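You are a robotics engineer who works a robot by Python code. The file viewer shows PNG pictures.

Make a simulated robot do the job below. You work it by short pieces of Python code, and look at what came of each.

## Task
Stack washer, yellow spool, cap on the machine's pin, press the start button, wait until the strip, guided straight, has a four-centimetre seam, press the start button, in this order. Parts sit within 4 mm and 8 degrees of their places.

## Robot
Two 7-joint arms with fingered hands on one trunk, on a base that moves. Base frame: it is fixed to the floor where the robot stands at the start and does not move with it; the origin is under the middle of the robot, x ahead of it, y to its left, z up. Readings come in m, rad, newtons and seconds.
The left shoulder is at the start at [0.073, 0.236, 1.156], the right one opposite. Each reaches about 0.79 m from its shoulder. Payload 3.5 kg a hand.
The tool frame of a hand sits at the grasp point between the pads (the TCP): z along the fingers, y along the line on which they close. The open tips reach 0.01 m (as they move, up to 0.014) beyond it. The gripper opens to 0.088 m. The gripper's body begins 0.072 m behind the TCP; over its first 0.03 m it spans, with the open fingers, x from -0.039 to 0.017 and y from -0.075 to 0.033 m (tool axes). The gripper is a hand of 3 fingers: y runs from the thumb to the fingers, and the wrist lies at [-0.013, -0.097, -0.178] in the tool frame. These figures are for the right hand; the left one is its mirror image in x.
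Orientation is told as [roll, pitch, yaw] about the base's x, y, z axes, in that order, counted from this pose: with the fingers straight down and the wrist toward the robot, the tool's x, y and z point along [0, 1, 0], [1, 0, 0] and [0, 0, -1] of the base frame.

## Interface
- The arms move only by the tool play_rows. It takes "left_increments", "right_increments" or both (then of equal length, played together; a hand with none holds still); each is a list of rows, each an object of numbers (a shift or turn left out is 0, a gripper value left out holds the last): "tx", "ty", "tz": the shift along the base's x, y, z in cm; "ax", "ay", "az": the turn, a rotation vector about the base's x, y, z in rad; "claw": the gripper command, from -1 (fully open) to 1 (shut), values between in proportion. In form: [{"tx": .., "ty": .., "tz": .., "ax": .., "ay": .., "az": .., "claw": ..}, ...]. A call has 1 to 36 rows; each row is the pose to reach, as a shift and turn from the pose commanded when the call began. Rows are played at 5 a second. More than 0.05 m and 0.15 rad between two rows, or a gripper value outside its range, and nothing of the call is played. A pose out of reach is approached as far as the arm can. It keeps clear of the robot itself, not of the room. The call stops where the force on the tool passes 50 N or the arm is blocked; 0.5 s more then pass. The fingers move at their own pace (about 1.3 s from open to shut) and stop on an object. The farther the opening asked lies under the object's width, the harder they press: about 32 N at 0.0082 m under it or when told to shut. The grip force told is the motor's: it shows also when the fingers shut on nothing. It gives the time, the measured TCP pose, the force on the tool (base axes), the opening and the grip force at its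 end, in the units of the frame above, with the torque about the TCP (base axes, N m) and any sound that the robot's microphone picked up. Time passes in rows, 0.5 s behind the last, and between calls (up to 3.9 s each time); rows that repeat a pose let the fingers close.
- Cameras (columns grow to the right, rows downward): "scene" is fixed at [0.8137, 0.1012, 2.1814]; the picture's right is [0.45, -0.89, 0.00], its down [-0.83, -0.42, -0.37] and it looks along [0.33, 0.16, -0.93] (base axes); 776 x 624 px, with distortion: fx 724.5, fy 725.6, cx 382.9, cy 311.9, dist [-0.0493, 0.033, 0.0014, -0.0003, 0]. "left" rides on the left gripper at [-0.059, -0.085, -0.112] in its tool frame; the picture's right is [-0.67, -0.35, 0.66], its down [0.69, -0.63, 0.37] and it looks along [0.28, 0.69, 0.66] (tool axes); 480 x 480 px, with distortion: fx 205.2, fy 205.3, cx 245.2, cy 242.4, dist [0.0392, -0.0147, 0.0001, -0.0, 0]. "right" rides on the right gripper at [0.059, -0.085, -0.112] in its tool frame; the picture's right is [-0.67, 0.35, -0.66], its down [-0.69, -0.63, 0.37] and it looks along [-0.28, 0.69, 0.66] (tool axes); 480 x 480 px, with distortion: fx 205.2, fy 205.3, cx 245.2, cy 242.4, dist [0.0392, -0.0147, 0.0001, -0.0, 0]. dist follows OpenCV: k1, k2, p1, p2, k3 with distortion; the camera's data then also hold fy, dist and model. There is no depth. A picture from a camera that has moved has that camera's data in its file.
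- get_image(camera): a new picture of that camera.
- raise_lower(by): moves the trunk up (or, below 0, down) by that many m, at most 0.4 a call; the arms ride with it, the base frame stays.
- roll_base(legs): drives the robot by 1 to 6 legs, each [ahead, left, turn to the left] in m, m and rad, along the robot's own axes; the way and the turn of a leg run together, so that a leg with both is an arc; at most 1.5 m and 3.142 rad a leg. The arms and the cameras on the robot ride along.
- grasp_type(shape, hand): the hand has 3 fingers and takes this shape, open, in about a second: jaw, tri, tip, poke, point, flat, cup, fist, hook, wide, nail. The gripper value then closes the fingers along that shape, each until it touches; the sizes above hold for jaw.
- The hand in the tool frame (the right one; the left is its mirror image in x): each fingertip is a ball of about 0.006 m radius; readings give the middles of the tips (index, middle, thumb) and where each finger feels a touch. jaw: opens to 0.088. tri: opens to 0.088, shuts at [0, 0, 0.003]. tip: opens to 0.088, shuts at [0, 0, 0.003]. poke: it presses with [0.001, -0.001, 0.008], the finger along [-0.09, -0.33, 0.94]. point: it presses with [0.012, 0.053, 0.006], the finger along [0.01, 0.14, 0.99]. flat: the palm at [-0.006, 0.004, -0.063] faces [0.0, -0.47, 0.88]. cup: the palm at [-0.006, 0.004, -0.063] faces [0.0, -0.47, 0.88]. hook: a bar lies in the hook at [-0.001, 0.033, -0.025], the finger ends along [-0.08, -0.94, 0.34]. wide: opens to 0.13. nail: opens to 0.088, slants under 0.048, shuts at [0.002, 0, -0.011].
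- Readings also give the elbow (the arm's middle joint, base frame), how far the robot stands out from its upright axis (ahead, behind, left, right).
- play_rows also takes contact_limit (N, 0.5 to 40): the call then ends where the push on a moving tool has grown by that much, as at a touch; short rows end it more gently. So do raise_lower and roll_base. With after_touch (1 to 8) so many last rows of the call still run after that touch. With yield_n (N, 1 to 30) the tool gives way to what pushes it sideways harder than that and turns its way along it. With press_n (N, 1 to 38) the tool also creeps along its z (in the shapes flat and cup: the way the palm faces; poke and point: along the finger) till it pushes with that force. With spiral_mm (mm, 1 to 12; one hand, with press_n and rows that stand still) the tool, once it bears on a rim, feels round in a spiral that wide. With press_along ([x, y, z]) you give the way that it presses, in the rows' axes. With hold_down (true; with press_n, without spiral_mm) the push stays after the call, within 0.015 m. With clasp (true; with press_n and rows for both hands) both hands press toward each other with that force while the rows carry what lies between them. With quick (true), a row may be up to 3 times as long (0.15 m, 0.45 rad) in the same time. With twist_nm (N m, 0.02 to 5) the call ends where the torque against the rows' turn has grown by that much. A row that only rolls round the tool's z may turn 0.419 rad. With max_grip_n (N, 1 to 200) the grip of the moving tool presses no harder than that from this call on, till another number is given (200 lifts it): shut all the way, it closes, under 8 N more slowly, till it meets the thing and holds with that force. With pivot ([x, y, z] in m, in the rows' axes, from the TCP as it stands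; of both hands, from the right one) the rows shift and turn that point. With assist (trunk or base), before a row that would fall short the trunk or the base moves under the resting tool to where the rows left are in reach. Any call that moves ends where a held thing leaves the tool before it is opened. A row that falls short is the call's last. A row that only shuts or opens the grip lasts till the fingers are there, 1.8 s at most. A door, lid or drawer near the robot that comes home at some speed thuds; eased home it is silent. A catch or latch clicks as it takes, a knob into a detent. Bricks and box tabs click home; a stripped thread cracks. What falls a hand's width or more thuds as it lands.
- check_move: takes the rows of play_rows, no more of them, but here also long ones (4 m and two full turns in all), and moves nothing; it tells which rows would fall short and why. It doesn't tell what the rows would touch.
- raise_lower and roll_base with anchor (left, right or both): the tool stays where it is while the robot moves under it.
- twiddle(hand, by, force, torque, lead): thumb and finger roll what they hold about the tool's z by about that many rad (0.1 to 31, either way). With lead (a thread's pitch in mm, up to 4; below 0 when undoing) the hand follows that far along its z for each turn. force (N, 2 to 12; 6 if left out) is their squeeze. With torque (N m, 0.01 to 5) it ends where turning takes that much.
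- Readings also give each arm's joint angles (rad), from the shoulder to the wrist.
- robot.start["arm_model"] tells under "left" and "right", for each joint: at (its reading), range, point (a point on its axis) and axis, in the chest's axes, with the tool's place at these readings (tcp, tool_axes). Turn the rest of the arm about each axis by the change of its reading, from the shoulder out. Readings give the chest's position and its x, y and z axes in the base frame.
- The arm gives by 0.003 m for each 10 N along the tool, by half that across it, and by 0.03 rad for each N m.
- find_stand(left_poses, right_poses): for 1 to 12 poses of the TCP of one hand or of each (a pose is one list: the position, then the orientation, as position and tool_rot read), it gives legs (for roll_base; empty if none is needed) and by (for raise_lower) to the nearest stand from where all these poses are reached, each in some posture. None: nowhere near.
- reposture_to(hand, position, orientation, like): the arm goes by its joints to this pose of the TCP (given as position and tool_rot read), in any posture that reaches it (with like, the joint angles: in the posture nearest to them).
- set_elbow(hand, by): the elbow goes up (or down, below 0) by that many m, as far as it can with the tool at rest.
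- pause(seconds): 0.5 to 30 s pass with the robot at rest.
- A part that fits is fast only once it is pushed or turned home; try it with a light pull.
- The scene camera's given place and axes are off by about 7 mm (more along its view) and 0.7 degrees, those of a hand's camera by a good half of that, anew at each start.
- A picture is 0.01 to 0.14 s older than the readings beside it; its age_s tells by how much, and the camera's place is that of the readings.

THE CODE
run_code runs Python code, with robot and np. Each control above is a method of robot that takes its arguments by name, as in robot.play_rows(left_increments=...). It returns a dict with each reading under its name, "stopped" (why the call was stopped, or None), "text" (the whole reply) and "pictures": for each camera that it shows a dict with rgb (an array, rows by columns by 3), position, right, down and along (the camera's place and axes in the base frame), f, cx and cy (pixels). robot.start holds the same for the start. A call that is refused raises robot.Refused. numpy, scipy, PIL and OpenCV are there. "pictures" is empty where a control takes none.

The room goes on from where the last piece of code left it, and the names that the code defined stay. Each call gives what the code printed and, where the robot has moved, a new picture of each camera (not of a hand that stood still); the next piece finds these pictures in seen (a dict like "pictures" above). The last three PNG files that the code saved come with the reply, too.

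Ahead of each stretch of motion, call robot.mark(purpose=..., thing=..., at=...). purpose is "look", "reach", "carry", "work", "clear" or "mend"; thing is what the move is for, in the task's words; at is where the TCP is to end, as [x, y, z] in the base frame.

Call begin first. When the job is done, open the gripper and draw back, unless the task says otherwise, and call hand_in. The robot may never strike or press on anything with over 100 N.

Request:
begin()

```text
The code runs in /workdir/runs/start0.
time: 0.0
left_position: [0.5123, 0.2294, 1.1049]
left_tool_rot: [0.001, 0.003, 0.001]
left_ft_force: [-0.2, 0.0, 1.1]
left_moment: [0.02, 0.03, 0.0]
left_grip_width: 0.0878
left_grasp_force: 0.1
left_shape: jaw
left_fingertips: [[-0.0043, 0.049, 0.002], [0.0092, 0.0496, 0.0033], [0.0005, -0.05, 0.0008]]
left_joint angles: [1.356, 1.257, -0.695, 2.016, 1.861, -1.943, 1.63]
left_elbow: [0.2629, 0.4654, 1.1819]
right_position: [0.4984, -0.1697, 1.1051]
right_tool_rot: [0.001, 0.003, -0.001]
right_ft_force: [0.4, -0.6, 0.7]
right_moment: [0.02, -0.01, 0.04]
right_grip_width: 0.0877
right_grasp_force: 0.0
right_shape: jaw
right_fingertips: [[0.0051, 0.0492, 0.0023], [-0.0092, 0.05, 0.0029], [-0.0003, -0.0498, 0.0007]]
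right_joint angles: [1.85, 1.279, -1.288, 2.073, -2.295, 1.653, -2.381]
right_elbow: [0.2726, -0.4387, 1.2647]
trunk travel left (down, up): [-0.225, 0.23]
robot x, y, heading: [0.0012, -0.0009, -0.005]
stands out: [0.576, 0.23, 0.537, 0.504]
chest position: [0.0167, -0.0, 1.1484]
chest axes: [[0.9897, 0.0, -0.143], [0.0, 1.0, -0.0002], [0.143, 0.0002, 0.9897]]
at 0 s; pictures: scene, right, left
```

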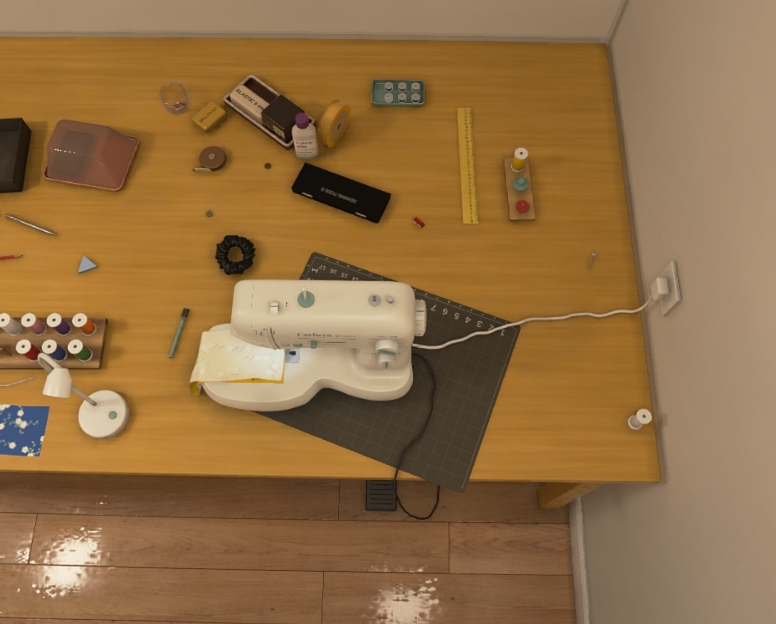

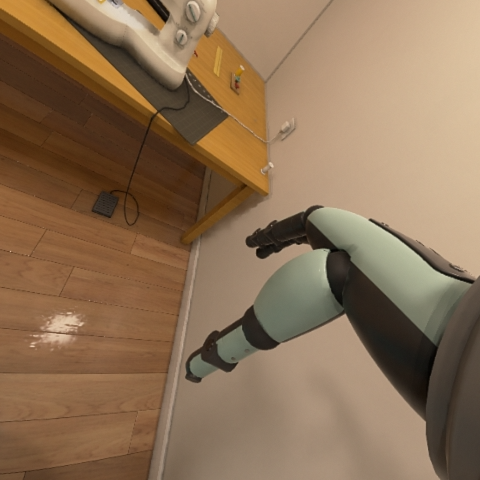

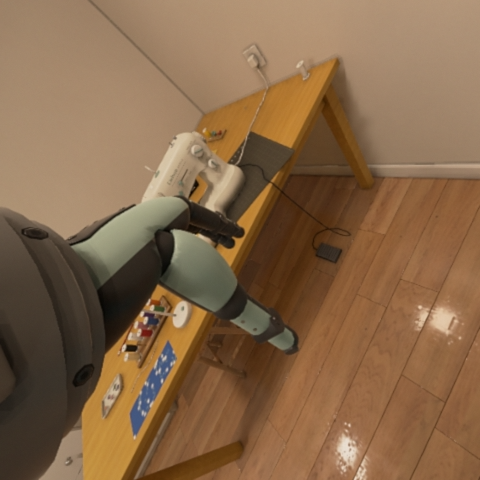

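```python
import cv2, numpy as np, json
from PIL import Image
S=robot.start
print(S.keys())
for k,v in S['pictures'].items():
    print(k,{a:(b if a!='rgb' else b.shape) for a,b in v.items()})
print(S['arm_model'])
def crop(p,x0,y0,x1,y1,s,name):
    im=p['rgb'] if isinstance(p,dict) else p
    c=cv2.resize(im[y0:y1,x0:x1],None,fx=s,fy=s,interpolation=cv2.INTER_CUBIC)
    Image.fromarray(c).save(name)
sc=S['pictures']['scene']
crop(sc,170,240,450,430,4,'a.png')
crop(sc,360,60,680,290,4,'b.png')
crop(sc,0,60,360,300,3,'c.png')
```

```text
dict_keys(['stopped', 'text', 'time', 'left_position', 'left_tool_rot', 'left_ft_force', 'left_moment', 'left_grip_width', 'left_grasp_force', 'left_shape', 'left_fingertips', 'left_joint angles', 'left_elbow', 'right_position', 'right_tool_rot', 'right_ft_force', 'right_moment', 'right_grip_width', 'right_grasp_force', 'right_shape', 'right_fingertips', 'right_joint angles', 'right_elbow', 'trunk travel left (down, up)', 'robot x, y, heading', 'stands out', 'chest position', 'chest axes', 'pictures', 'arm_model'])
scene {'position': array([0.8137, 0.1012, 2.1814]), 'right': array([ 0.447 , -0.8945,  0.    ]), 'down': array([-0.8315, -0.4155, -0.3688]), 'along': array([ 0.3299,  0.1649, -0.9295]), 'f': 724.5, 'cx': 382.9, 'cy': 311.9, 'fy': 725.6, 'dist': array([-0.0493,  0.033 ,  0.0014, -0.0003,  0.    ]), 'model': 'radial', 'age_s': 0.106, 'rgb': (624, 776, 3)}
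right {'position': array([ 0.4142, -0.1104,  1.2159]), 'right': array([ 0.3491, -0.6701,  0.6551]), 'down': array([-0.6296, -0.6855, -0.3657]), 'along': array([ 0.6941, -0.2848, -0.6611]), 'f': 205.2, 'cx': 245.2, 'cy': 242.4, 'fy': 205.3, 'dist': array([ 0.0392, -0.0147,  0.0001, -0.    ,  0.    ]), 'model': 'radial', 'age_s': 0.129, 'rgb': (480, 480, 3)}
left {'position': array([0.4271, 0.1696, 1.2176]), 'right': array([-0.3489, -0.6705, -0.6547]), 'down': array([-0.6306,  0.6847, -0.3653]), 'along': array([ 0.6933,  0.2854, -0.6618]), 'f': 205.2, 'cx': 245.2, 'cy': 242.4, 'fy': 205.3, 'dist': array([ 0.0392, -0.0147,  0.0001, -0.    ,  0.    ]), 'model': 'radial', 'age_s': 0.118, 'rgb': (480, 480, 3)}
{'left': {'at': [1.35577, 1.25699, -0.69394, 2.01603, 1.86104, -1.94238, 1.63049], 'range': [[-1.15192, 2.96706], [-0.40143, 2.56563], [-2.56563, 2.56563], [0.03491, 2.51327], [-2.86234, 2.86234], [-2.86234, 2.86234], [-3.00197, 3.00197]], 'point': [[0.0361, 0.1728, 0.0008], [0.0555, 0.2355, 0.0159], [0.1063, 0.3094, 0.0273], [0.2443, 0.466, 0.0684], [0.3008, 0.4037, 0.1146], [0.3718, 0.2404, 0.1925], [0.4109, 0.2404, 0.1538]], 'axis': [[0.001, -0.9553, -0.2957], [0.2104, -0.2889, 0.934], [-0.5623, -0.8173, -0.1261], [0.4802, -0.1985, -0.8544], [-0.3655, 0.8402, -0.4006], [-0.9634, 0.0507, -0.2631], [-0.7112, -0.0005, 0.703]], 'slides': [False, False, False, False, False, False, False], 'tcp': [0.4935, 0.2278, 0.0306], 'tool_axes': [[-0.0009, 1.0, -0.0003], [0.9895, 0.001, 0.1449], [0.1449, -0.0001, -0.9895]]}, 'right': {'at': [1.85005, 1.27968, -1.28858, 2.07397, -2.29546, 1.65283, -2.38011], 'range': [[-1.15192, 2.96706], [-0.40143, 2.56563], [-2.56563, 2.56563], [0.03491, 2.51327], [-2.86234, 2.86234], [-2.86234, 2.86234], [-3.00197, 3.00197]], 'point': [[0.0361, -0.1732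, 0.0008], [0.0552, -0.2331, 0.0251], [0.1035, -0.3007, 0.0607], [0.2361, -0.4394, 0.1526], [0.2908, -0.3637, 0.1744], [0.358, -0.182, 0.1902], [0.3971, -0.1819, 0.1516]], 'axis': [[-0.0009, -0.9554, 0.2953], [0.2786, -0.2839, -0.9175], [0.5345, -0.7479, 0.3937], [-0.4898, 0.1055, 0.8654], [0.3457, 0.9348, 0.0817], [-0.0649, 0.6269, -0.7764], [0.711, 0.0005, -0.7032]], 'slides': [False, False, False, False, False, False, False], 'tcp': [0.4795, -0.1692, 0.0283], 'tool_axes': [[-0.0005, 1.0, 0.0002], [0.9895, 0.0004, 0.1446], [0.1446, 0.0003, -0.9895]]}}
at 0 s; pictures: a.png, b.png, c.png
```

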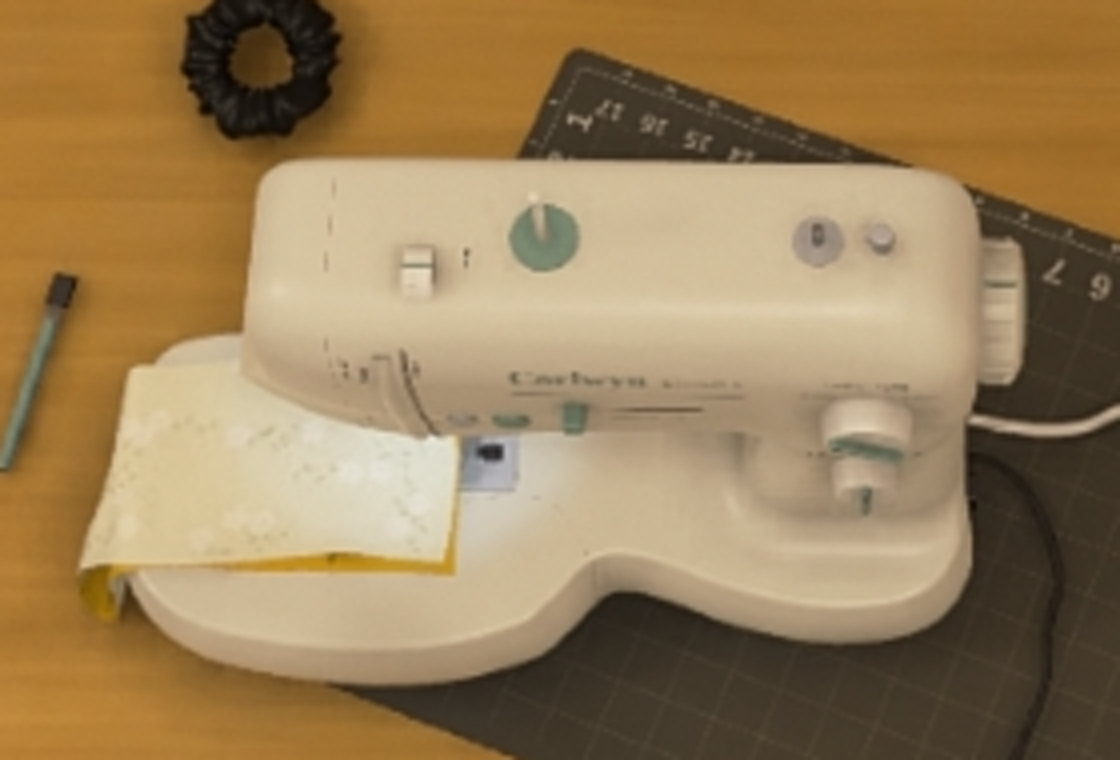

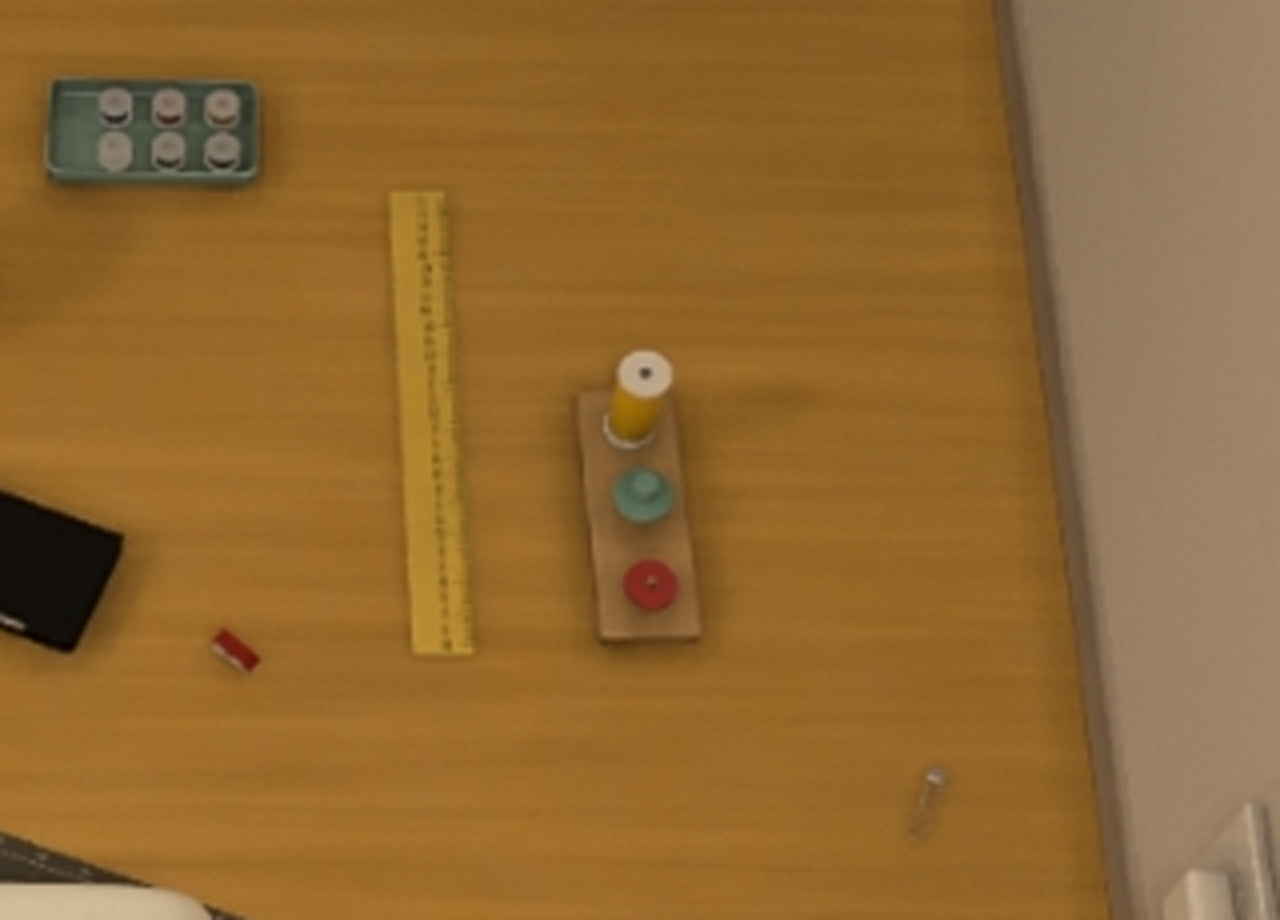

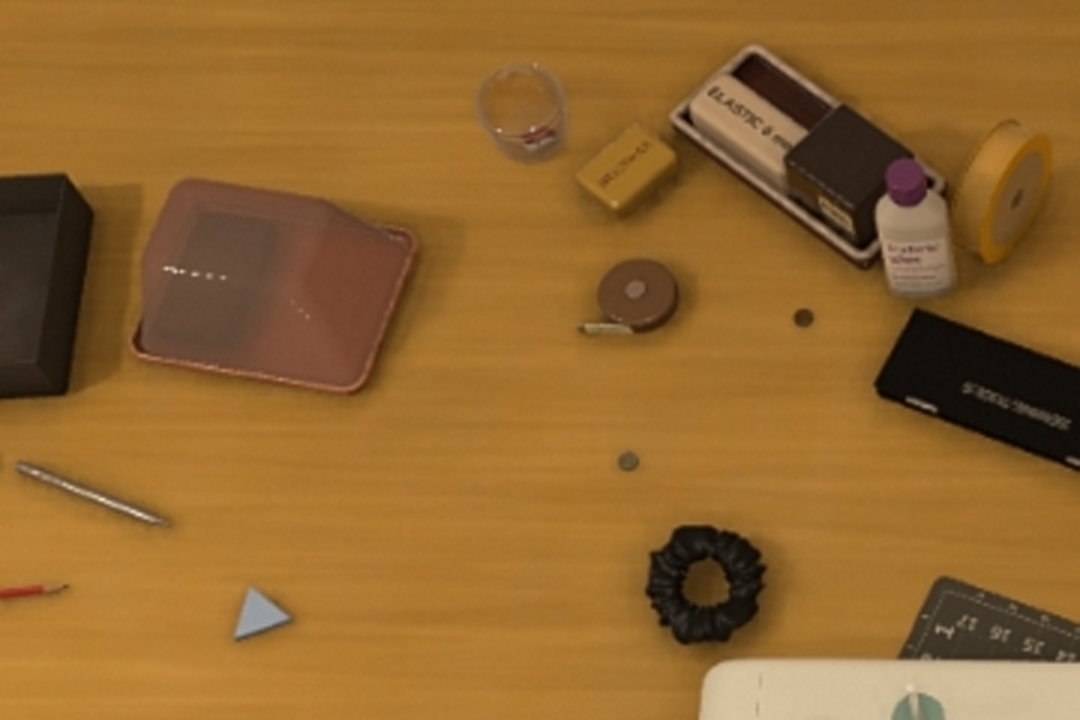

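```python
def Kof(p): return np.array([[p['f'],0,p['cx']],[0,p.get('fy',p['f']),p['cy']],[0,0,1.]])
def Rof(p): return np.array([p['right'],p['down'],p['along']])
def ray(p,u,v):
    n=cv2.undistortPoints(np.array([[[u,v]]],float),Kof(p),np.array(p['dist'],float))[0,0]
    d=Rof(p).T@np.array([n[0],n[1],1.]); return np.array(p['position'],float),d/np.linalg.norm(d)
def onz(p,u,v,z):
    o,d=ray(p,u,v); return o+d*(z-o[2])/d[2]
def proj(p,X):
    X=np.atleast_2d(np.array(X,float)); c=(X-p['position'])@Rof(p).T
    return cv2.projectPoints(c,np.zeros(3),np.zeros(3),Kof(p),np.array(p['dist'],float))[0][:,0].squeeze()
def tri(obs):
    A=np.zeros((3,3));b=np.zeros(3);rs=[ray(*o) for o in obs]
    for o,d in rs:
        M=np.eye(3)-np.outer(d,d);A+=M;b+=M@o
    X=np.linalg.solve(A,b)
    return X,[round(float(np.linalg.norm(np.cross(X-o,d))),4) for o,d in rs]
np.set_printoptions(precision=4,suppress=True)
R0=S['pictures']['right'];L0=S['pictures']['left']
crop(R0,40,0,310,210,5,'a.png')
crop(L0,130,40,350,260,5,'b.png')
```

```text
at 0 s; pictures: a.png, b.png
```

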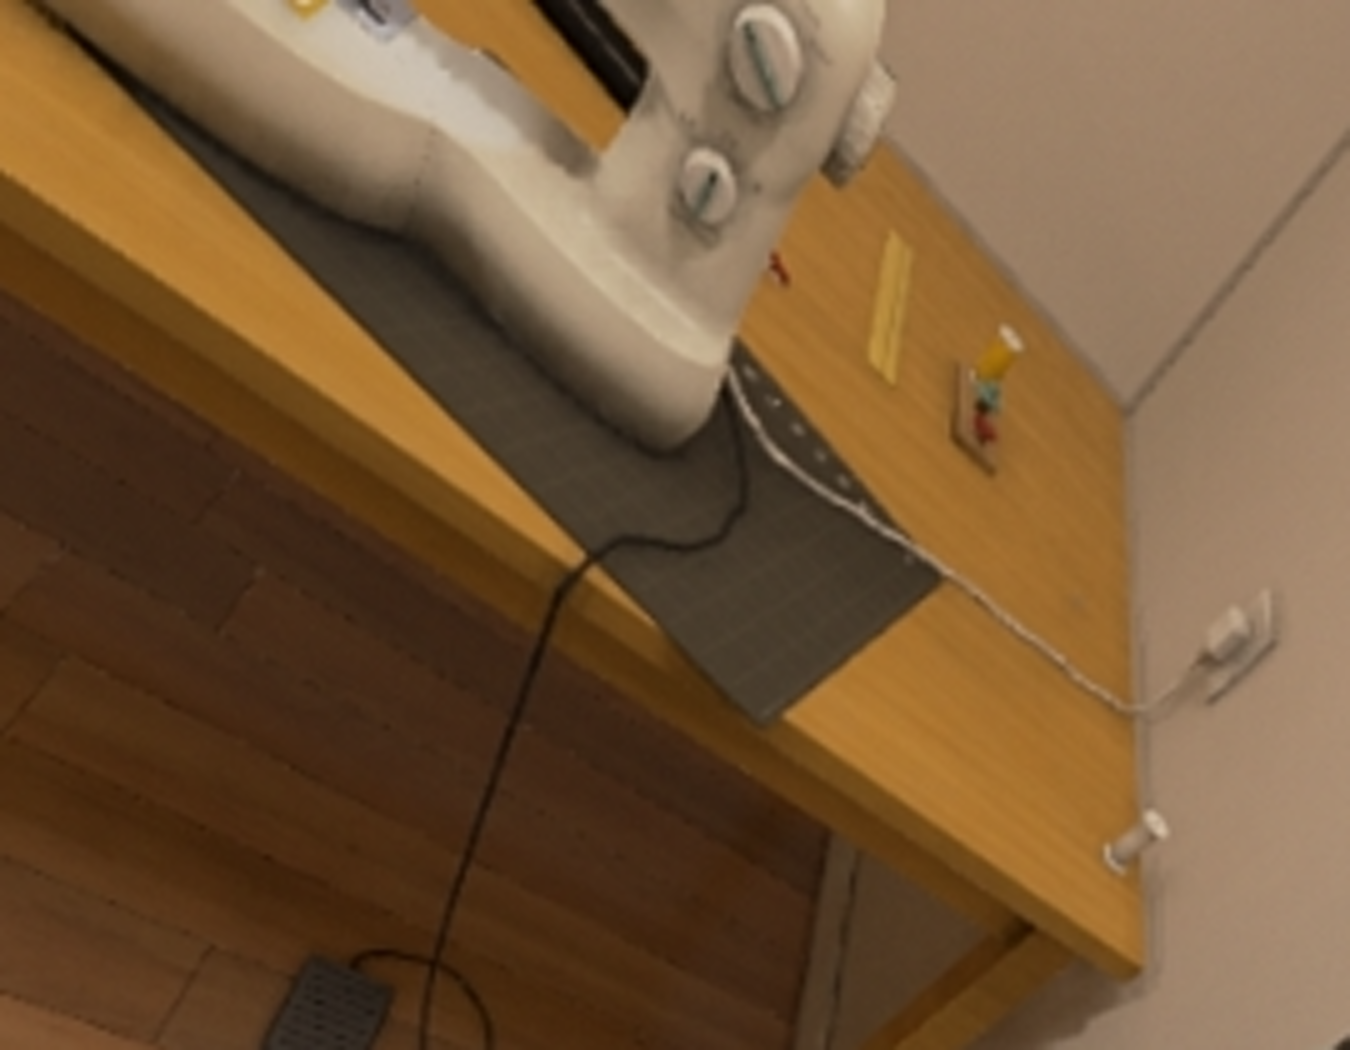

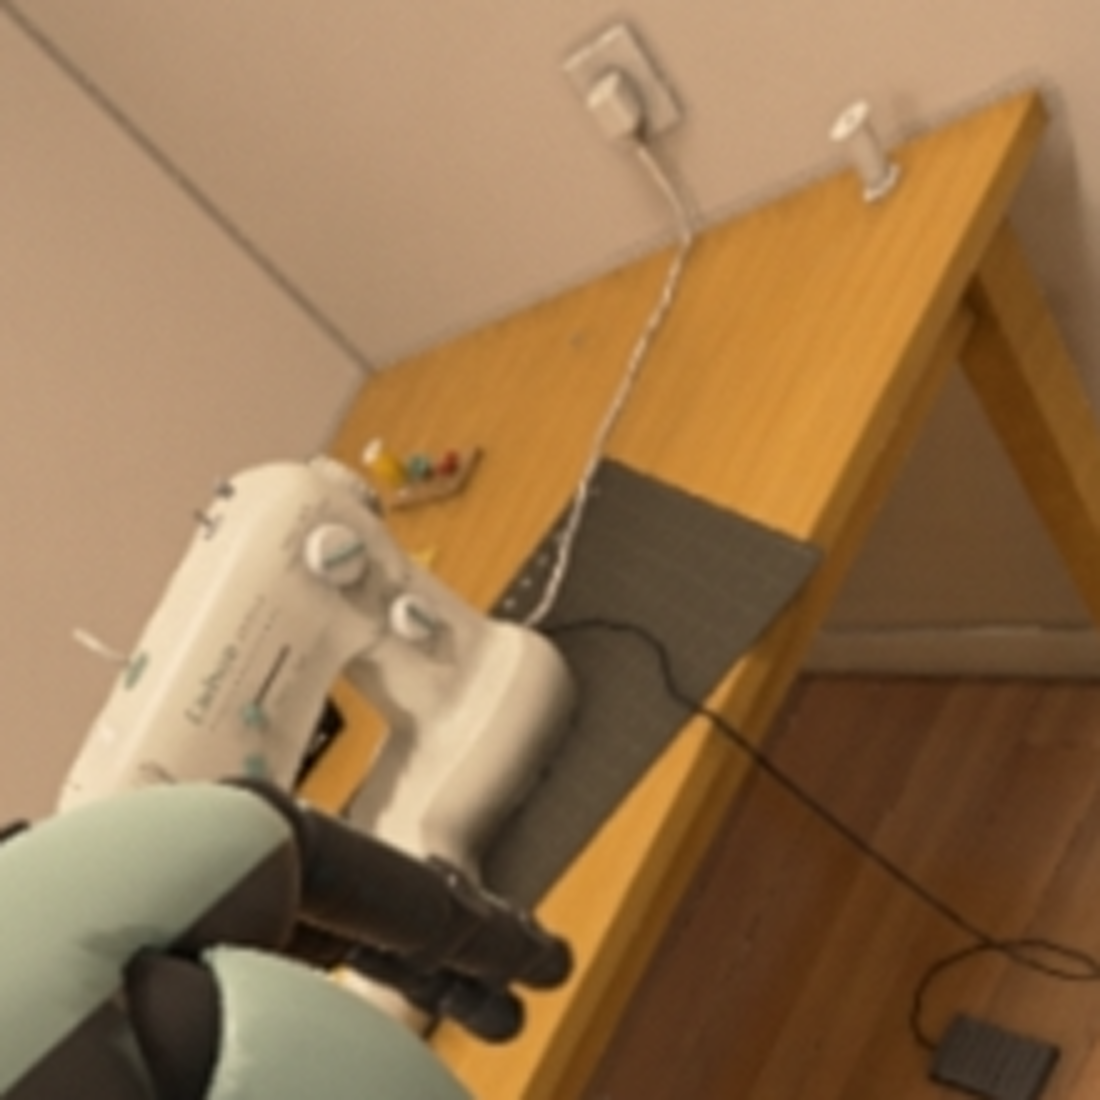

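```python
def c2(x0,y0,s): return lambda u,v:(x0+(u+.5)/s-.5,y0+(v+.5)/s-.5)
r=c2(40,0,5);l=c2(130,40,5);a=c2(170,240,4);b=c2(360,60,4)
pts={
'matcorner':[(sc,464,491),(R0,*r(765,728)),(L0,*l(825,548))],
'matcorner2':[(sc,520,326),(R0,*r(945,578)),(L0,*l(603,457))],
'deskFR':[(sc,660,482),(R0,*r(1143,965)),(L0,*l(1035,90))],
'deskBR':[(sc,607,43),(R0,*r(1125,412)),(L0,*l(372,376))],
'whitespool':[(sc,644,416),(R0,*r(1156,826)),(L0,*l(850,121))],
'yspool':[(sc,*b(645,373)),(R0,*r(1010,338)),(L0,*l(374,450))],
'washer':[(sc,*b(650,584)),(R0,*r(988,428)),(L0,*l(450,462))],
'cap':[(sc,*b(643,495)),(R0,*r(988,392)),(L0,*l(420,465))],
'pintop':[(sc,*a(534,197)),(L0,*l(78,635))],
'pinbase':[(sc,*a(544,237)),(L0,*l(135,670))],
'knob1':[(sc,*a(866,450)),(R0,*r(765,60)),(L0,*l(342,555))],
'knob2':[(sc,*a(866,497)),(R0,*r(708,190)),(L0,*l(422,620))],
'slider':[(sc,*a(574,420)),(L0,*l(254,715))],
'btn':[(sc,*a(511,420)),(L0,*l(254,765))],
'cloth':[(sc,*a(455,573)),(R0,*r(307,20))],
}
h=np.arctan2(.447,.8945);print(h)
def D(X): # desk coords: depth,left
    X=np.array(X);return np.array([X[0]*np.cos(h)+X[1]*np.sin(h),-X[0]*np.sin(h)+X[1]*np.cos(h),X[2]])
for k,o in pts.items():
    X,e=tri(o);print(k,X,D(X),e)
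```

```text
0.4634239954088266
matcorner [1.0592 0.0416 0.7502] [ 0.966  -0.4363  0.7502] [0.0059, 0.0054, 0.0044]
matcorner2 [1.4254 0.0752 0.7462] [ 1.3086 -0.5699  0.7462] [0.0065, 0.0048, 0.0026]
deskFR [ 1.2469 -0.2902  0.7475] [ 0.9856 -0.8169  0.7475] [0.0019, 0.0026, 0.0043]
deskBR [2.2503 0.1683 0.7293] [ 2.0882 -0.8554  0.7293] [0.0081, 0.0069, 0.0014]
whitespool [ 1.3386 -0.2105  0.7981] [ 1.1034 -0.7867  0.7981] [0.0026, 0.0049, 0.0036]
yspool [1.7863 0.2312 0.804 ] [ 1.7013 -0.5917  0.804 ] [0.0085, 0.0031, 0.0062]
washer [1.6877 0.1784 0.7626] [ 1.5895 -0.5949  0.7626] [0.0097, 0.0053, 0.0044]
cap [1.7337 0.2055 0.7702] [ 1.6427 -0.5911  0.7702] [0.0074, 0.0025, 0.0057]
pintop [1.1872 0.4278 1.0702] [ 1.2533 -0.148   1.0702] [0.0083, 0.0083]
pinbase [1.1859 0.4269 1.0305] [ 1.2517 -0.1482  1.0305] [0.0083, 0.0083]
knob1 [1.1818 0.2699 0.9654] [ 1.1778 -0.2869  0.9654] [0.0081, 0.0047, 0.0037]
knob2 [1.1829 0.2699 0.8928] [ 1.1788 -0.2874  0.8928] [0.0084, 0.0043, 0.0041]
slider [1.1354 0.3917 0.9662] [ 1.1907 -0.1572  0.9662] [0.0079, 0.0079]
btn [1.1277 0.421  0.9483] [ 1.197  -0.1275  0.9483] [0.0084, 0.0084]
cloth [1.0824 0.4444 0.8169] [ 1.1669 -0.0863  0.8169] [0.0075, 0.0075]
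at 0 s; pictures: none, as the robot has not moved
```

```python
from scipy.spatial.transform import Rotation as Rot
def B(d): return np.array([d[0]*np.cos(h)-d[1]*np.sin(h),d[0]*np.sin(h)+d[1]*np.cos(h),d[2]])
for n,(u,v,z) in dict(ped1=(365,480,.02),ped2=(397,511,.02),loop=(430,519,0.005),leg=(548,508,0),wall=(575,620,0),wall2=(570,500,0),e1=(0,472,.745),e2=(300,477,.745),lamp=(104,413,.76),lamph=(58,380,1.0),mL=(200,370,.8),mF=(270,403,.8),mR=(412,375,.8)).items():
    print(n,D(onz(sc,u,v,z)))
print(D(tri([(sc,381,495),(R0,105,204),(L0,328,252)])[0]))
print('stool',D(onz(L0,245,375,0)),D(onz(L0,240,447,0)))
def pose(d,r=0,p=0,y=0): return list(B(d))+[r,p,y+h]
for p in (0,-0.3,-0.6):
    for nm,P in dict(holder=[pose([1.59,-.595,.765],0,p),pose([1.70,-.59,.79],0,p),pose([1.70,-.59,.86],0,p)],
        pin=[pose([1.253,-.148,1.04],0,p),pose([1.253,-.148,1.15],0,p)]).items():
        print(p,nm,robot.find_stand(right_poses=P))
    print(p,'both',robot.find_stand(right_poses=[pose([1.59,-.595,.765],0,p),pose([1.70,-.59,.79],0,p),pose([1.253,-.148,1.04],0,p),pose([1.253,-.148,1.15],0,p)]))
```

```text
ped1 [ 1.0992 -0.2204  0.02  ]
ped2 [ 1.0103 -0.3141  0.02  ]
loop [ 0.9892 -0.4103  0.005 ]
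leg [ 1.0199 -0.7584  0.    ]
wall [ 0.7144 -0.8102  0.    ]
wall2 [ 1.0426 -0.8255  0.    ]
e1 [1.0027 0.4861 0.745 ]
e2 [ 0.9955 -0.1106  0.745 ]
lamp [1.1188 0.2883 0.76  ]
lamph [1.1175 0.2809 1.    ]
mL [1.1969 0.0915 0.8   ]
mF [ 1.1298 -0.0523  0.8   ]
mR [ 1.1868 -0.3309  0.8   ]
[ 1.0525 -0.2735  0.0572]
stool [1.2532 0.6632 0.    ] [1.0804 0.9662 0.    ]
0 holder {'stopped': None, 'text': 'legs: None\nby: None', 'legs': None, 'by': None, 'pictures': {}}
0 pin {'stopped': None, 'text': 'legs: [[0.675, 0.375, 0.0]]\nby: 0.0', 'legs': [[0.675, 0.375, 0.0]], 'by': 0.0, 'pictures': {}}
0 both {'stopped': None, 'text': 'legs: None\nby: None', 'legs': None, 'by': None, 'pictures': {}}
-0.3 holder {'stopped': None, 'text': 'legs: [[0.9, -0.075, 0.0], [0.0, 0.0, 1.047]]\nby: -0.2', 'legs': [[0.9, -0.075, 0.0], [0.0, 0.0, 1.047]], 'by': -0.2, 'pictures': {}}
-0.3 pin {'stopped': None, 'text': 'legs: [[0.6, 0.375, 0.0]]\nby: 0.0', 'legs': [[0.6, 0.375, 0.0]], 'by': 0.0, 'pictures': {}}
-0.3 both {'stopped': None, 'text': 'legs: [[0.9, -0.075, 0.0], [0.0, 0.0, 1.571]]\nby: -0.1', 'legs': [[0.9, -0.075, 0.0], [0.0, 0.0, 1.571]], 'by': -0.1, 'pictures': {}}
-0.6 holder {'stopped': None, 'text': 'legs: [[0.9, -0.075, 0.0], [0.0, 0.0, 1.047]]\nby: -0.2', 'legs': [[0.9, -0.075, 0.0], [0.0, 0.0, 1.047]], 'by': -0.2, 'pictures': {}}
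-0.6 pin {'stopped': None, 'text': 'legs: [[0.6, 0.3, 0.0]]\nby: 0.0', 'legs': [[0.6, 0.3, 0.0]], 'by': 0.0, 'pictures': {}}
-0.6 both {'stopped': None, 'text': 'legs: [[0.9, -0.075, 0.0], [0.0, 0.0, 1.047]]\nby: -0.1', 'legs': [[0.9, -0.075, 0.0], [0.0, 0.0, 1.047]], 'by': -0.1, 'pictures': {}}
at 0 s; pictures: scene
```

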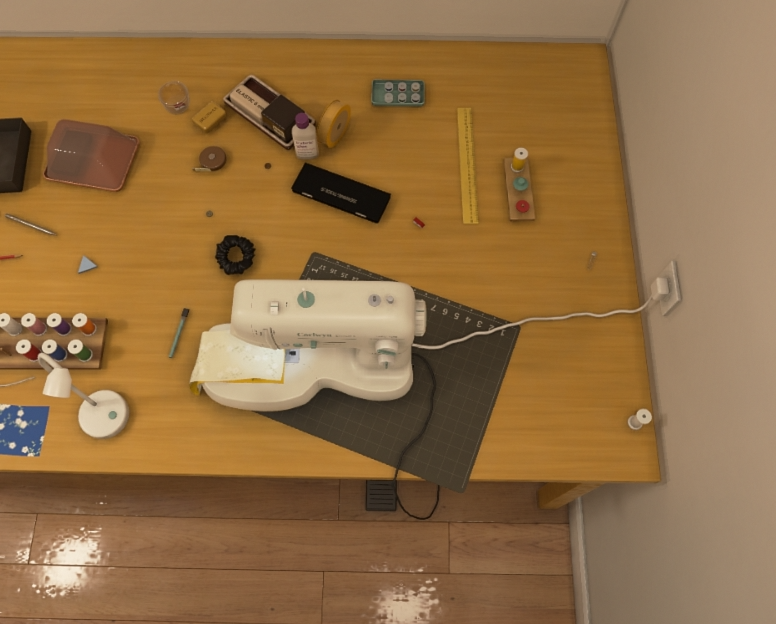

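```python
p0=np.array(S['right_position'])
for x in (0.66,0.7,0.74,0.78,0.82,0.86,0.9):
    d=(np.array([x,-0.236,0.77])-p0)*100
    r_=robot.check_move(right_increments=[dict(tx=d[0],ty=d[1],tz=d[2])])
    print(x,r_['text'])
print(r_.keys())
for nm,P in dict(w=[pose([1.59,-.595,.765])],c=[pose([1.643,-.591,.775])],s=[pose([1.70,-.59,.79])]).items():
    r_=robot.find_stand(right_poses=P);print(nm,r_['legs'],r_['by'], D(r_['legs'][0]) if r_['legs'] else None)
```

```text
0.66 every row is in reach
right fingertips at the last pose, as now bent (base frame): [[0.708, -0.23, 0.769], [0.709, -0.244, 0.768], [0.609, -0.235, 0.77]]
0.7 every row is in reach
right fingertips at the last pose, as now bent (base frame): [[0.748, -0.23, 0.769], [0.749, -0.244, 0.768], [0.649, -0.235, 0.77]]
0.74 right hand would fall short: row 1 (row 1: joint 7 at its end (1 is at the shoulder); short by 0.022 m and 0.0 rad; the last pose is in reach with the trunk moved by -0.1 m; with assist the robot looks for a place from which the rows are in reach)
right fingertips at the last pose, as now bent (base frame): [[0.788, -0.23, 0.769], [0.789, -0.244, 0.768], [0.689, -0.235, 0.77]]
0.78 right hand would fall short: row 1 (row 1: joint 7 at its end (1 is at the shoulder); short by 0.068 m and 0.0 rad; the last pose is in reach with the trunk moved by -0.15 m; with assist the robot looks for a place from which the rows are in reach)
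right fingertips at the last pose, as now bent (base frame): [[0.828, -0.23, 0.769], [0.829, -0.244, 0.768], [0.729, -0.235, 0.77]]
0.82 right hand would fall short: row 1 (row 1: joint 7 at its end (1 is at the shoulder); short by 0.111 m and 0.0 rad; the last pose is in reach with the trunk moved by -0.15 m; with assist the robot looks for a place from which the rows are in reach)
right fingertips at the last pose, as now bent (base frame): [[0.868, -0.23, 0.769], [0.869, -0.244, 0.768], [0.769, -0.235, 0.77]]
0.86 right hand would fall short: row 1 (row 1: joint 7 at its end (1 is at the shoulder); short by 0.151 m and 0.0 rad; the last pose is in reach with the trunk moved by -0.2 m; with assist the robot looks for a place from which the rows are in reach)
right fingertips at the last pose, as now bent (base frame): [[0.908, -0.23, 0.769], [0.909, -0.244, 0.768], [0.809, -0.235, 0.77]]
0.9 right hand would fall short: row 1 (row 1: joint 7 at its end (1 is at the shoulder); short by 0.193 m and 0.0 rad; no clear posture reaches the last pose from here; it does with the base 0.2 m ahead and 0.0 to the left and the trunk moved by -0.15; with assist the robot looks for a place from which the rows are in reach)
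right fingertips at the last pose, as now bent (base frame): [[0.948, -0.23, 0.769], [0.949, -0.244, 0.768], [0.849, -0.235, 0.77]]
dict_keys(['stopped', 'text', 'right hand would fall short', 'right fingertips at the last pose, as now bent (base frame)', 'pictures'])
w [[0.9, -0.075, 0.0], [0.0, 0.0, 1.047]] -0.2 [ 0.7715 -0.4694  0.    ]
c [[0.9, -0.075, 0.0], [0.0, 0.0, 1.047]] -0.2 [ 0.7715 -0.4694  0.    ]
s None None None
at 0 s; pictures: scene
```

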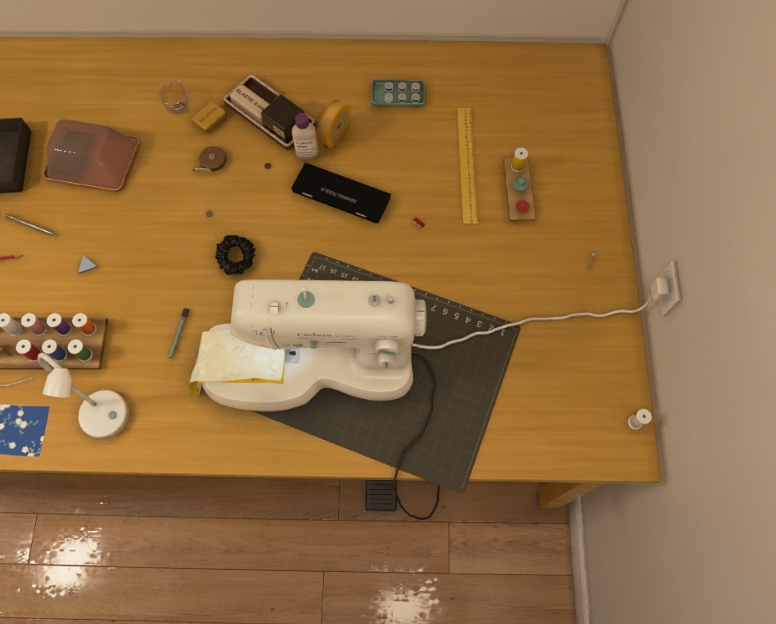

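```python
import re,time
t0=time.time()
for x in np.arange(0.72,0.92,0.01):
    d=(np.array([x,-0.236,0.79])-p0)*100
    t=robot.check_move(right_increments=[dict(tx=d[0],ty=d[1],tz=d[2])])['text']
    m=re.search(r'in reach with the trunk moved by (-?[\d.]+)',t)
    print(round(x,3),m.group(1) if m else t[:150].replace('\n',' '))
print(time.time()-t0)
for dd in (1.66,1.68,1.70):
  for yw in (-0.3,0,0.3):
    r_=robot.find_stand(right_poses=[pose([dd,-.59,.79],0,0,yw)]);print(dd,yw,r_['legs'],r_['by'])
```

```text
0.72 every row is in reach right fingertips at the last pose, as now bent (base frame): [[0.768, -0.23, 0.789], [0.769, -0.244, 0.788], [0.669, -0.235, 0.7
0.73 every row is in reach right fingertips at the last pose, as now bent (base frame): [[0.778, -0.23, 0.789], [0.779, -0.244, 0.788], [0.679, -0.235, 0.7
0.74 -0.1
0.75 -0.1
0.76 -0.15
0.77 -0.15
0.78 -0.15
0.79 -0.15
0.8 -0.2
0.81 -0.2
0.82 -0.15
0.83 -0.15
0.84 -0.2
0.85 -0.2
0.86 -0.2
0.87 right hand would fall short: row 1 (row 1: joint 7 at its end (1 is at the shoulder); short by 0.159 m and 0.0 rad; no clear posture reaches the last 
0.88 right hand would fall short: row 1 (row 1: joint 7 at its end (1 is at the shoulder); short by 0.169 m and 0.0 rad; no clear posture reaches the last 
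0.89 right hand would fall short: row 1 (row 1: joint 7 at its end (1 is at the shoulder); short by 0.18 m and 0.0 rad; no clear posture reaches the last p
0.9 right hand would fall short: row 1 (row 1: joint 7 at its end (1 is at the shoulder); short by 0.188 m and 0.0 rad; no clear posture reaches the last 
0.91 right hand would fall short: row 1 (row 1: joint 7 at its end (1 is at the shoulder); short by 0.201 m and 0.0 rad; no clear posture reaches the last 
0.92 right hand would fall short: row 1 (row 1: joint 7 at its end (1 is at the shoulder); short by 0.207 m and 0.0 rad; no clear posture reaches the last 
9.15288519859314
1.66 -0.3 [[0.9, -0.075, 0.0], [0.0, 0.0, 1.047]] -0.2
1.66 0 [[0.9, -0.075, 0.0], [0.0, 0.0, 1.047]] -0.2
1.66 0.3 [[0.9, -0.075, 0.0], [0.0, 0.0, 1.047]] -0.2
1.68 -0.3 [[0.9, -0.075, 0.0], [0.0, 0.0, 1.047]] -0.2
1.68 0 [[0.9, -0.075, 0.0], [0.0, 0.0, 1.047]] -0.2
1.68 0.3 [[0.9, -0.075, 0.0], [0.0, 0.0, 1.047]] -0.2
1.7 -0.3 None None
1.7 0 None None
1.7 0.3 None None
at 0 s; pictures: scene
```

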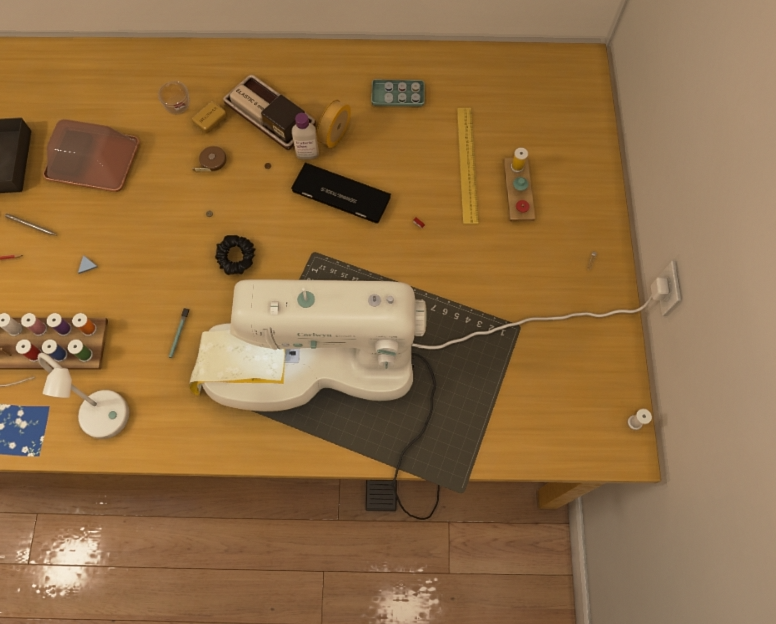

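```python
def R2(a): return np.array([[np.cos(a),-np.sin(a)],[np.sin(a),np.cos(a)]])
def arc_to(cur,tgt):
    w=tgt[2]-cur[2]; d=R2(-cur[2]-w/2)@(np.array(tgt[:2])-np.array(cur[:2]))/np.sinc(w/2/np.pi)
    return [float(d[0]),float(d[1]),float(w)]
LOG=[]   # all pictures with readings
def keep(res,tag,cams=('scene','right','left')):
    global cur
    cur=res
    pics={}
    for c in cams:
        g=robot.get_image(camera=c); pics[c]=g['pictures'][c]
    LOG.append(dict(tag=tag,res=res,pics=pics)); return pics
c0=S['robot x, y, heading']
m=[0.31,0.05,0.95]; e=[0.69,-0.01,0.95]
legs=[arc_to(c0,m),arc_to(m,e)];print(legs)
robot.mark(purpose='reach',thing='washer',at=[1.688,0.178,0.765])
res=robot.roll_base(legs=legs);print(res['text'])
P1=keep(res,'drive1')
```

```text
[[0.3097691689837137, -0.09893301291255674, 0.955], [0.1722346437089133, -0.343998877187795, 0.0]]
time: 5.3
left_position: [0.8015, 0.5418, 1.1036]
left_tool_rot: [0.0, 0.004, 0.952]
left_ft_force: [0.5, -0.2, 0.4]
left_moment: [-0.02, 0.02, 0.02]
left_grip_width: 0.0878
left_grasp_force: 0.0
left_shape: jaw
left_fingertips: [[-0.0043, 0.049, 0.002], [0.0092, 0.0496, 0.0033], [0.0005, -0.05, 0.0008]]
left_joint angles: [1.356, 1.257, -0.695, 2.014, 1.862, -1.943, 1.63]
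left_elbow: [0.4626, 0.4811, 1.1808]
right_position: [1.1152, 0.2996, 1.104]
right_tool_rot: [0.0, 0.003, 0.95]
right_ft_force: [0.0, 0.1, -0.5]
right_moment: [0.0, -0.02, -0.01]
right_grip_width: 0.0878
right_grasp_force: 0.1
right_shape: jaw
right_fingertips: [[0.0051, 0.0492, 0.0023], [-0.0092, 0.05, 0.0029], [-0.0003, -0.0498, 0.0007]]
right_joint angles: [1.85, 1.279, -1.288, 2.073, -2.295, 1.653, -2.381]
right_elbow: [1.2029, -0.0401, 1.2658]
trunk travel left (down, up): [-0.225, 0.23]
robot x, y, heading: [0.6877, -0.0084, 0.952]
stands out: [0.577, 0.259, 0.536, 0.505]
chest position: [0.6974, 0.0056, 1.1475]
chest axes: [[0.5749, 0.8055, -0.1437], [-0.8139, 0.581, 0.0007], [0.0841, 0.1165, 0.9896]]
at 5 s; pictures: scene, right, left
```

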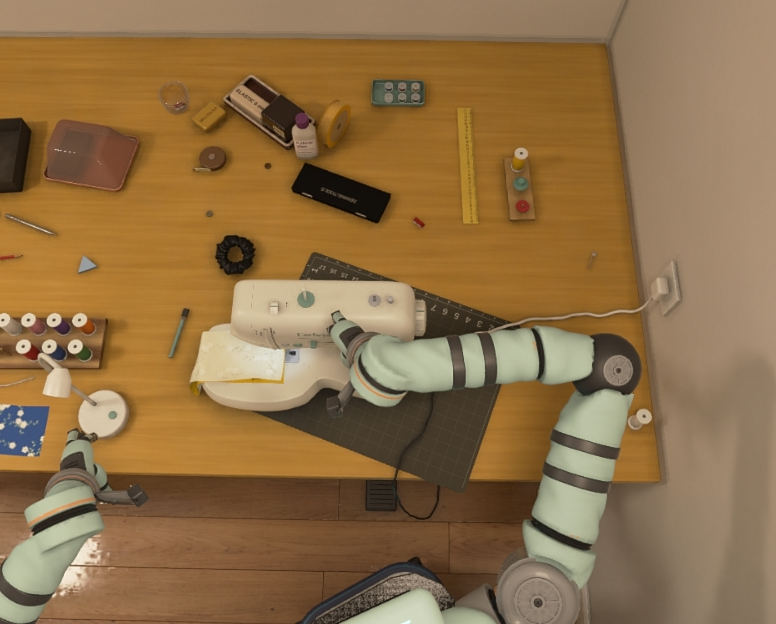

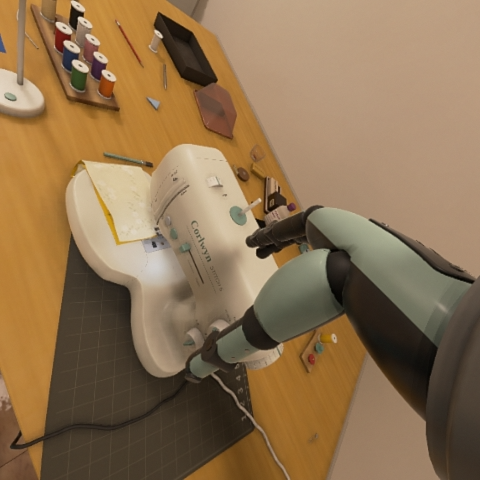

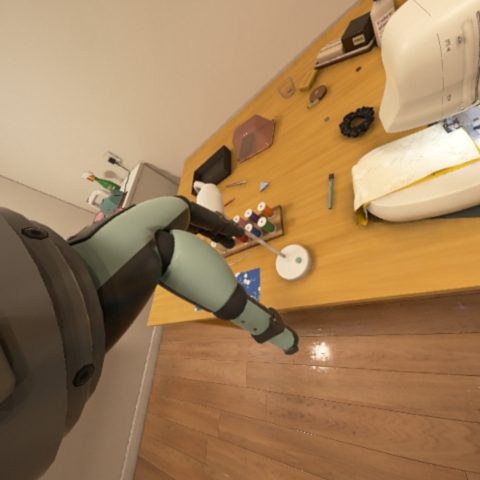

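```python
def avg(cam,n=6):
    ps=[robot.get_image(camera=cam)['pictures'][cam] for _ in range(n)]
    p=dict(ps[0]);p['rgb']=np.clip(np.mean([q['rgb'].astype(float) for q in ps],0)+.5,0,255).astype(np.uint8)
    print(cam,'pos spread',np.ptp([q['position'] for q in ps],axis=0),'img sd',np.std([q['rgb'].astype(float) for q in ps],0).mean())
    return p
R1=avg('right');L1=avg('left');S1=avg('scene')
LOG[-1]['pics']=dict(right=R1,left=L1,scene=S1)
crop(R1,60,130,290,300,5,'a.png')
crop(L1,340,0,480,240,5,'b.png')
crop(R1,280,310,360,390,10,'c.png')
for uv in [(415,557),(298,622),(448,590)]:
    for z in (0.15,0.3): print(uv,z,D(onz(S1,*uv,z)))
print(D([0.6877,-0.0084,0]))
print(D(tri([(S1,58,380),(L1,208,195)])[0]))
```

```text
right pos spread [0. 0. 0.] img sd 3.7051698723204365
left pos spread [0. 0. 0.] img sd 4.103347013987171
scene pos spread [0. 0. 0.] img sd 0.6699399337371861
(415, 557) 0.15 [ 0.8764 -0.3589  0.15  ]
(415, 557) 0.3 [ 0.8687 -0.3526  0.3   ]
(298, 622) 0.15 [ 0.7151 -0.0529  0.15  ]
(298, 622) 0.3 [ 0.7194 -0.0692  0.3   ]
(448, 590) 0.15 [ 0.7933 -0.4446  0.15  ]
(448, 590) 0.3 [ 0.7918 -0.4319  0.3   ]
[ 0.6114 -0.3149  0.    ]
[1.0993 0.2295 1.0863]
at 5 s; pictures: a.png, b.png, c.png
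```

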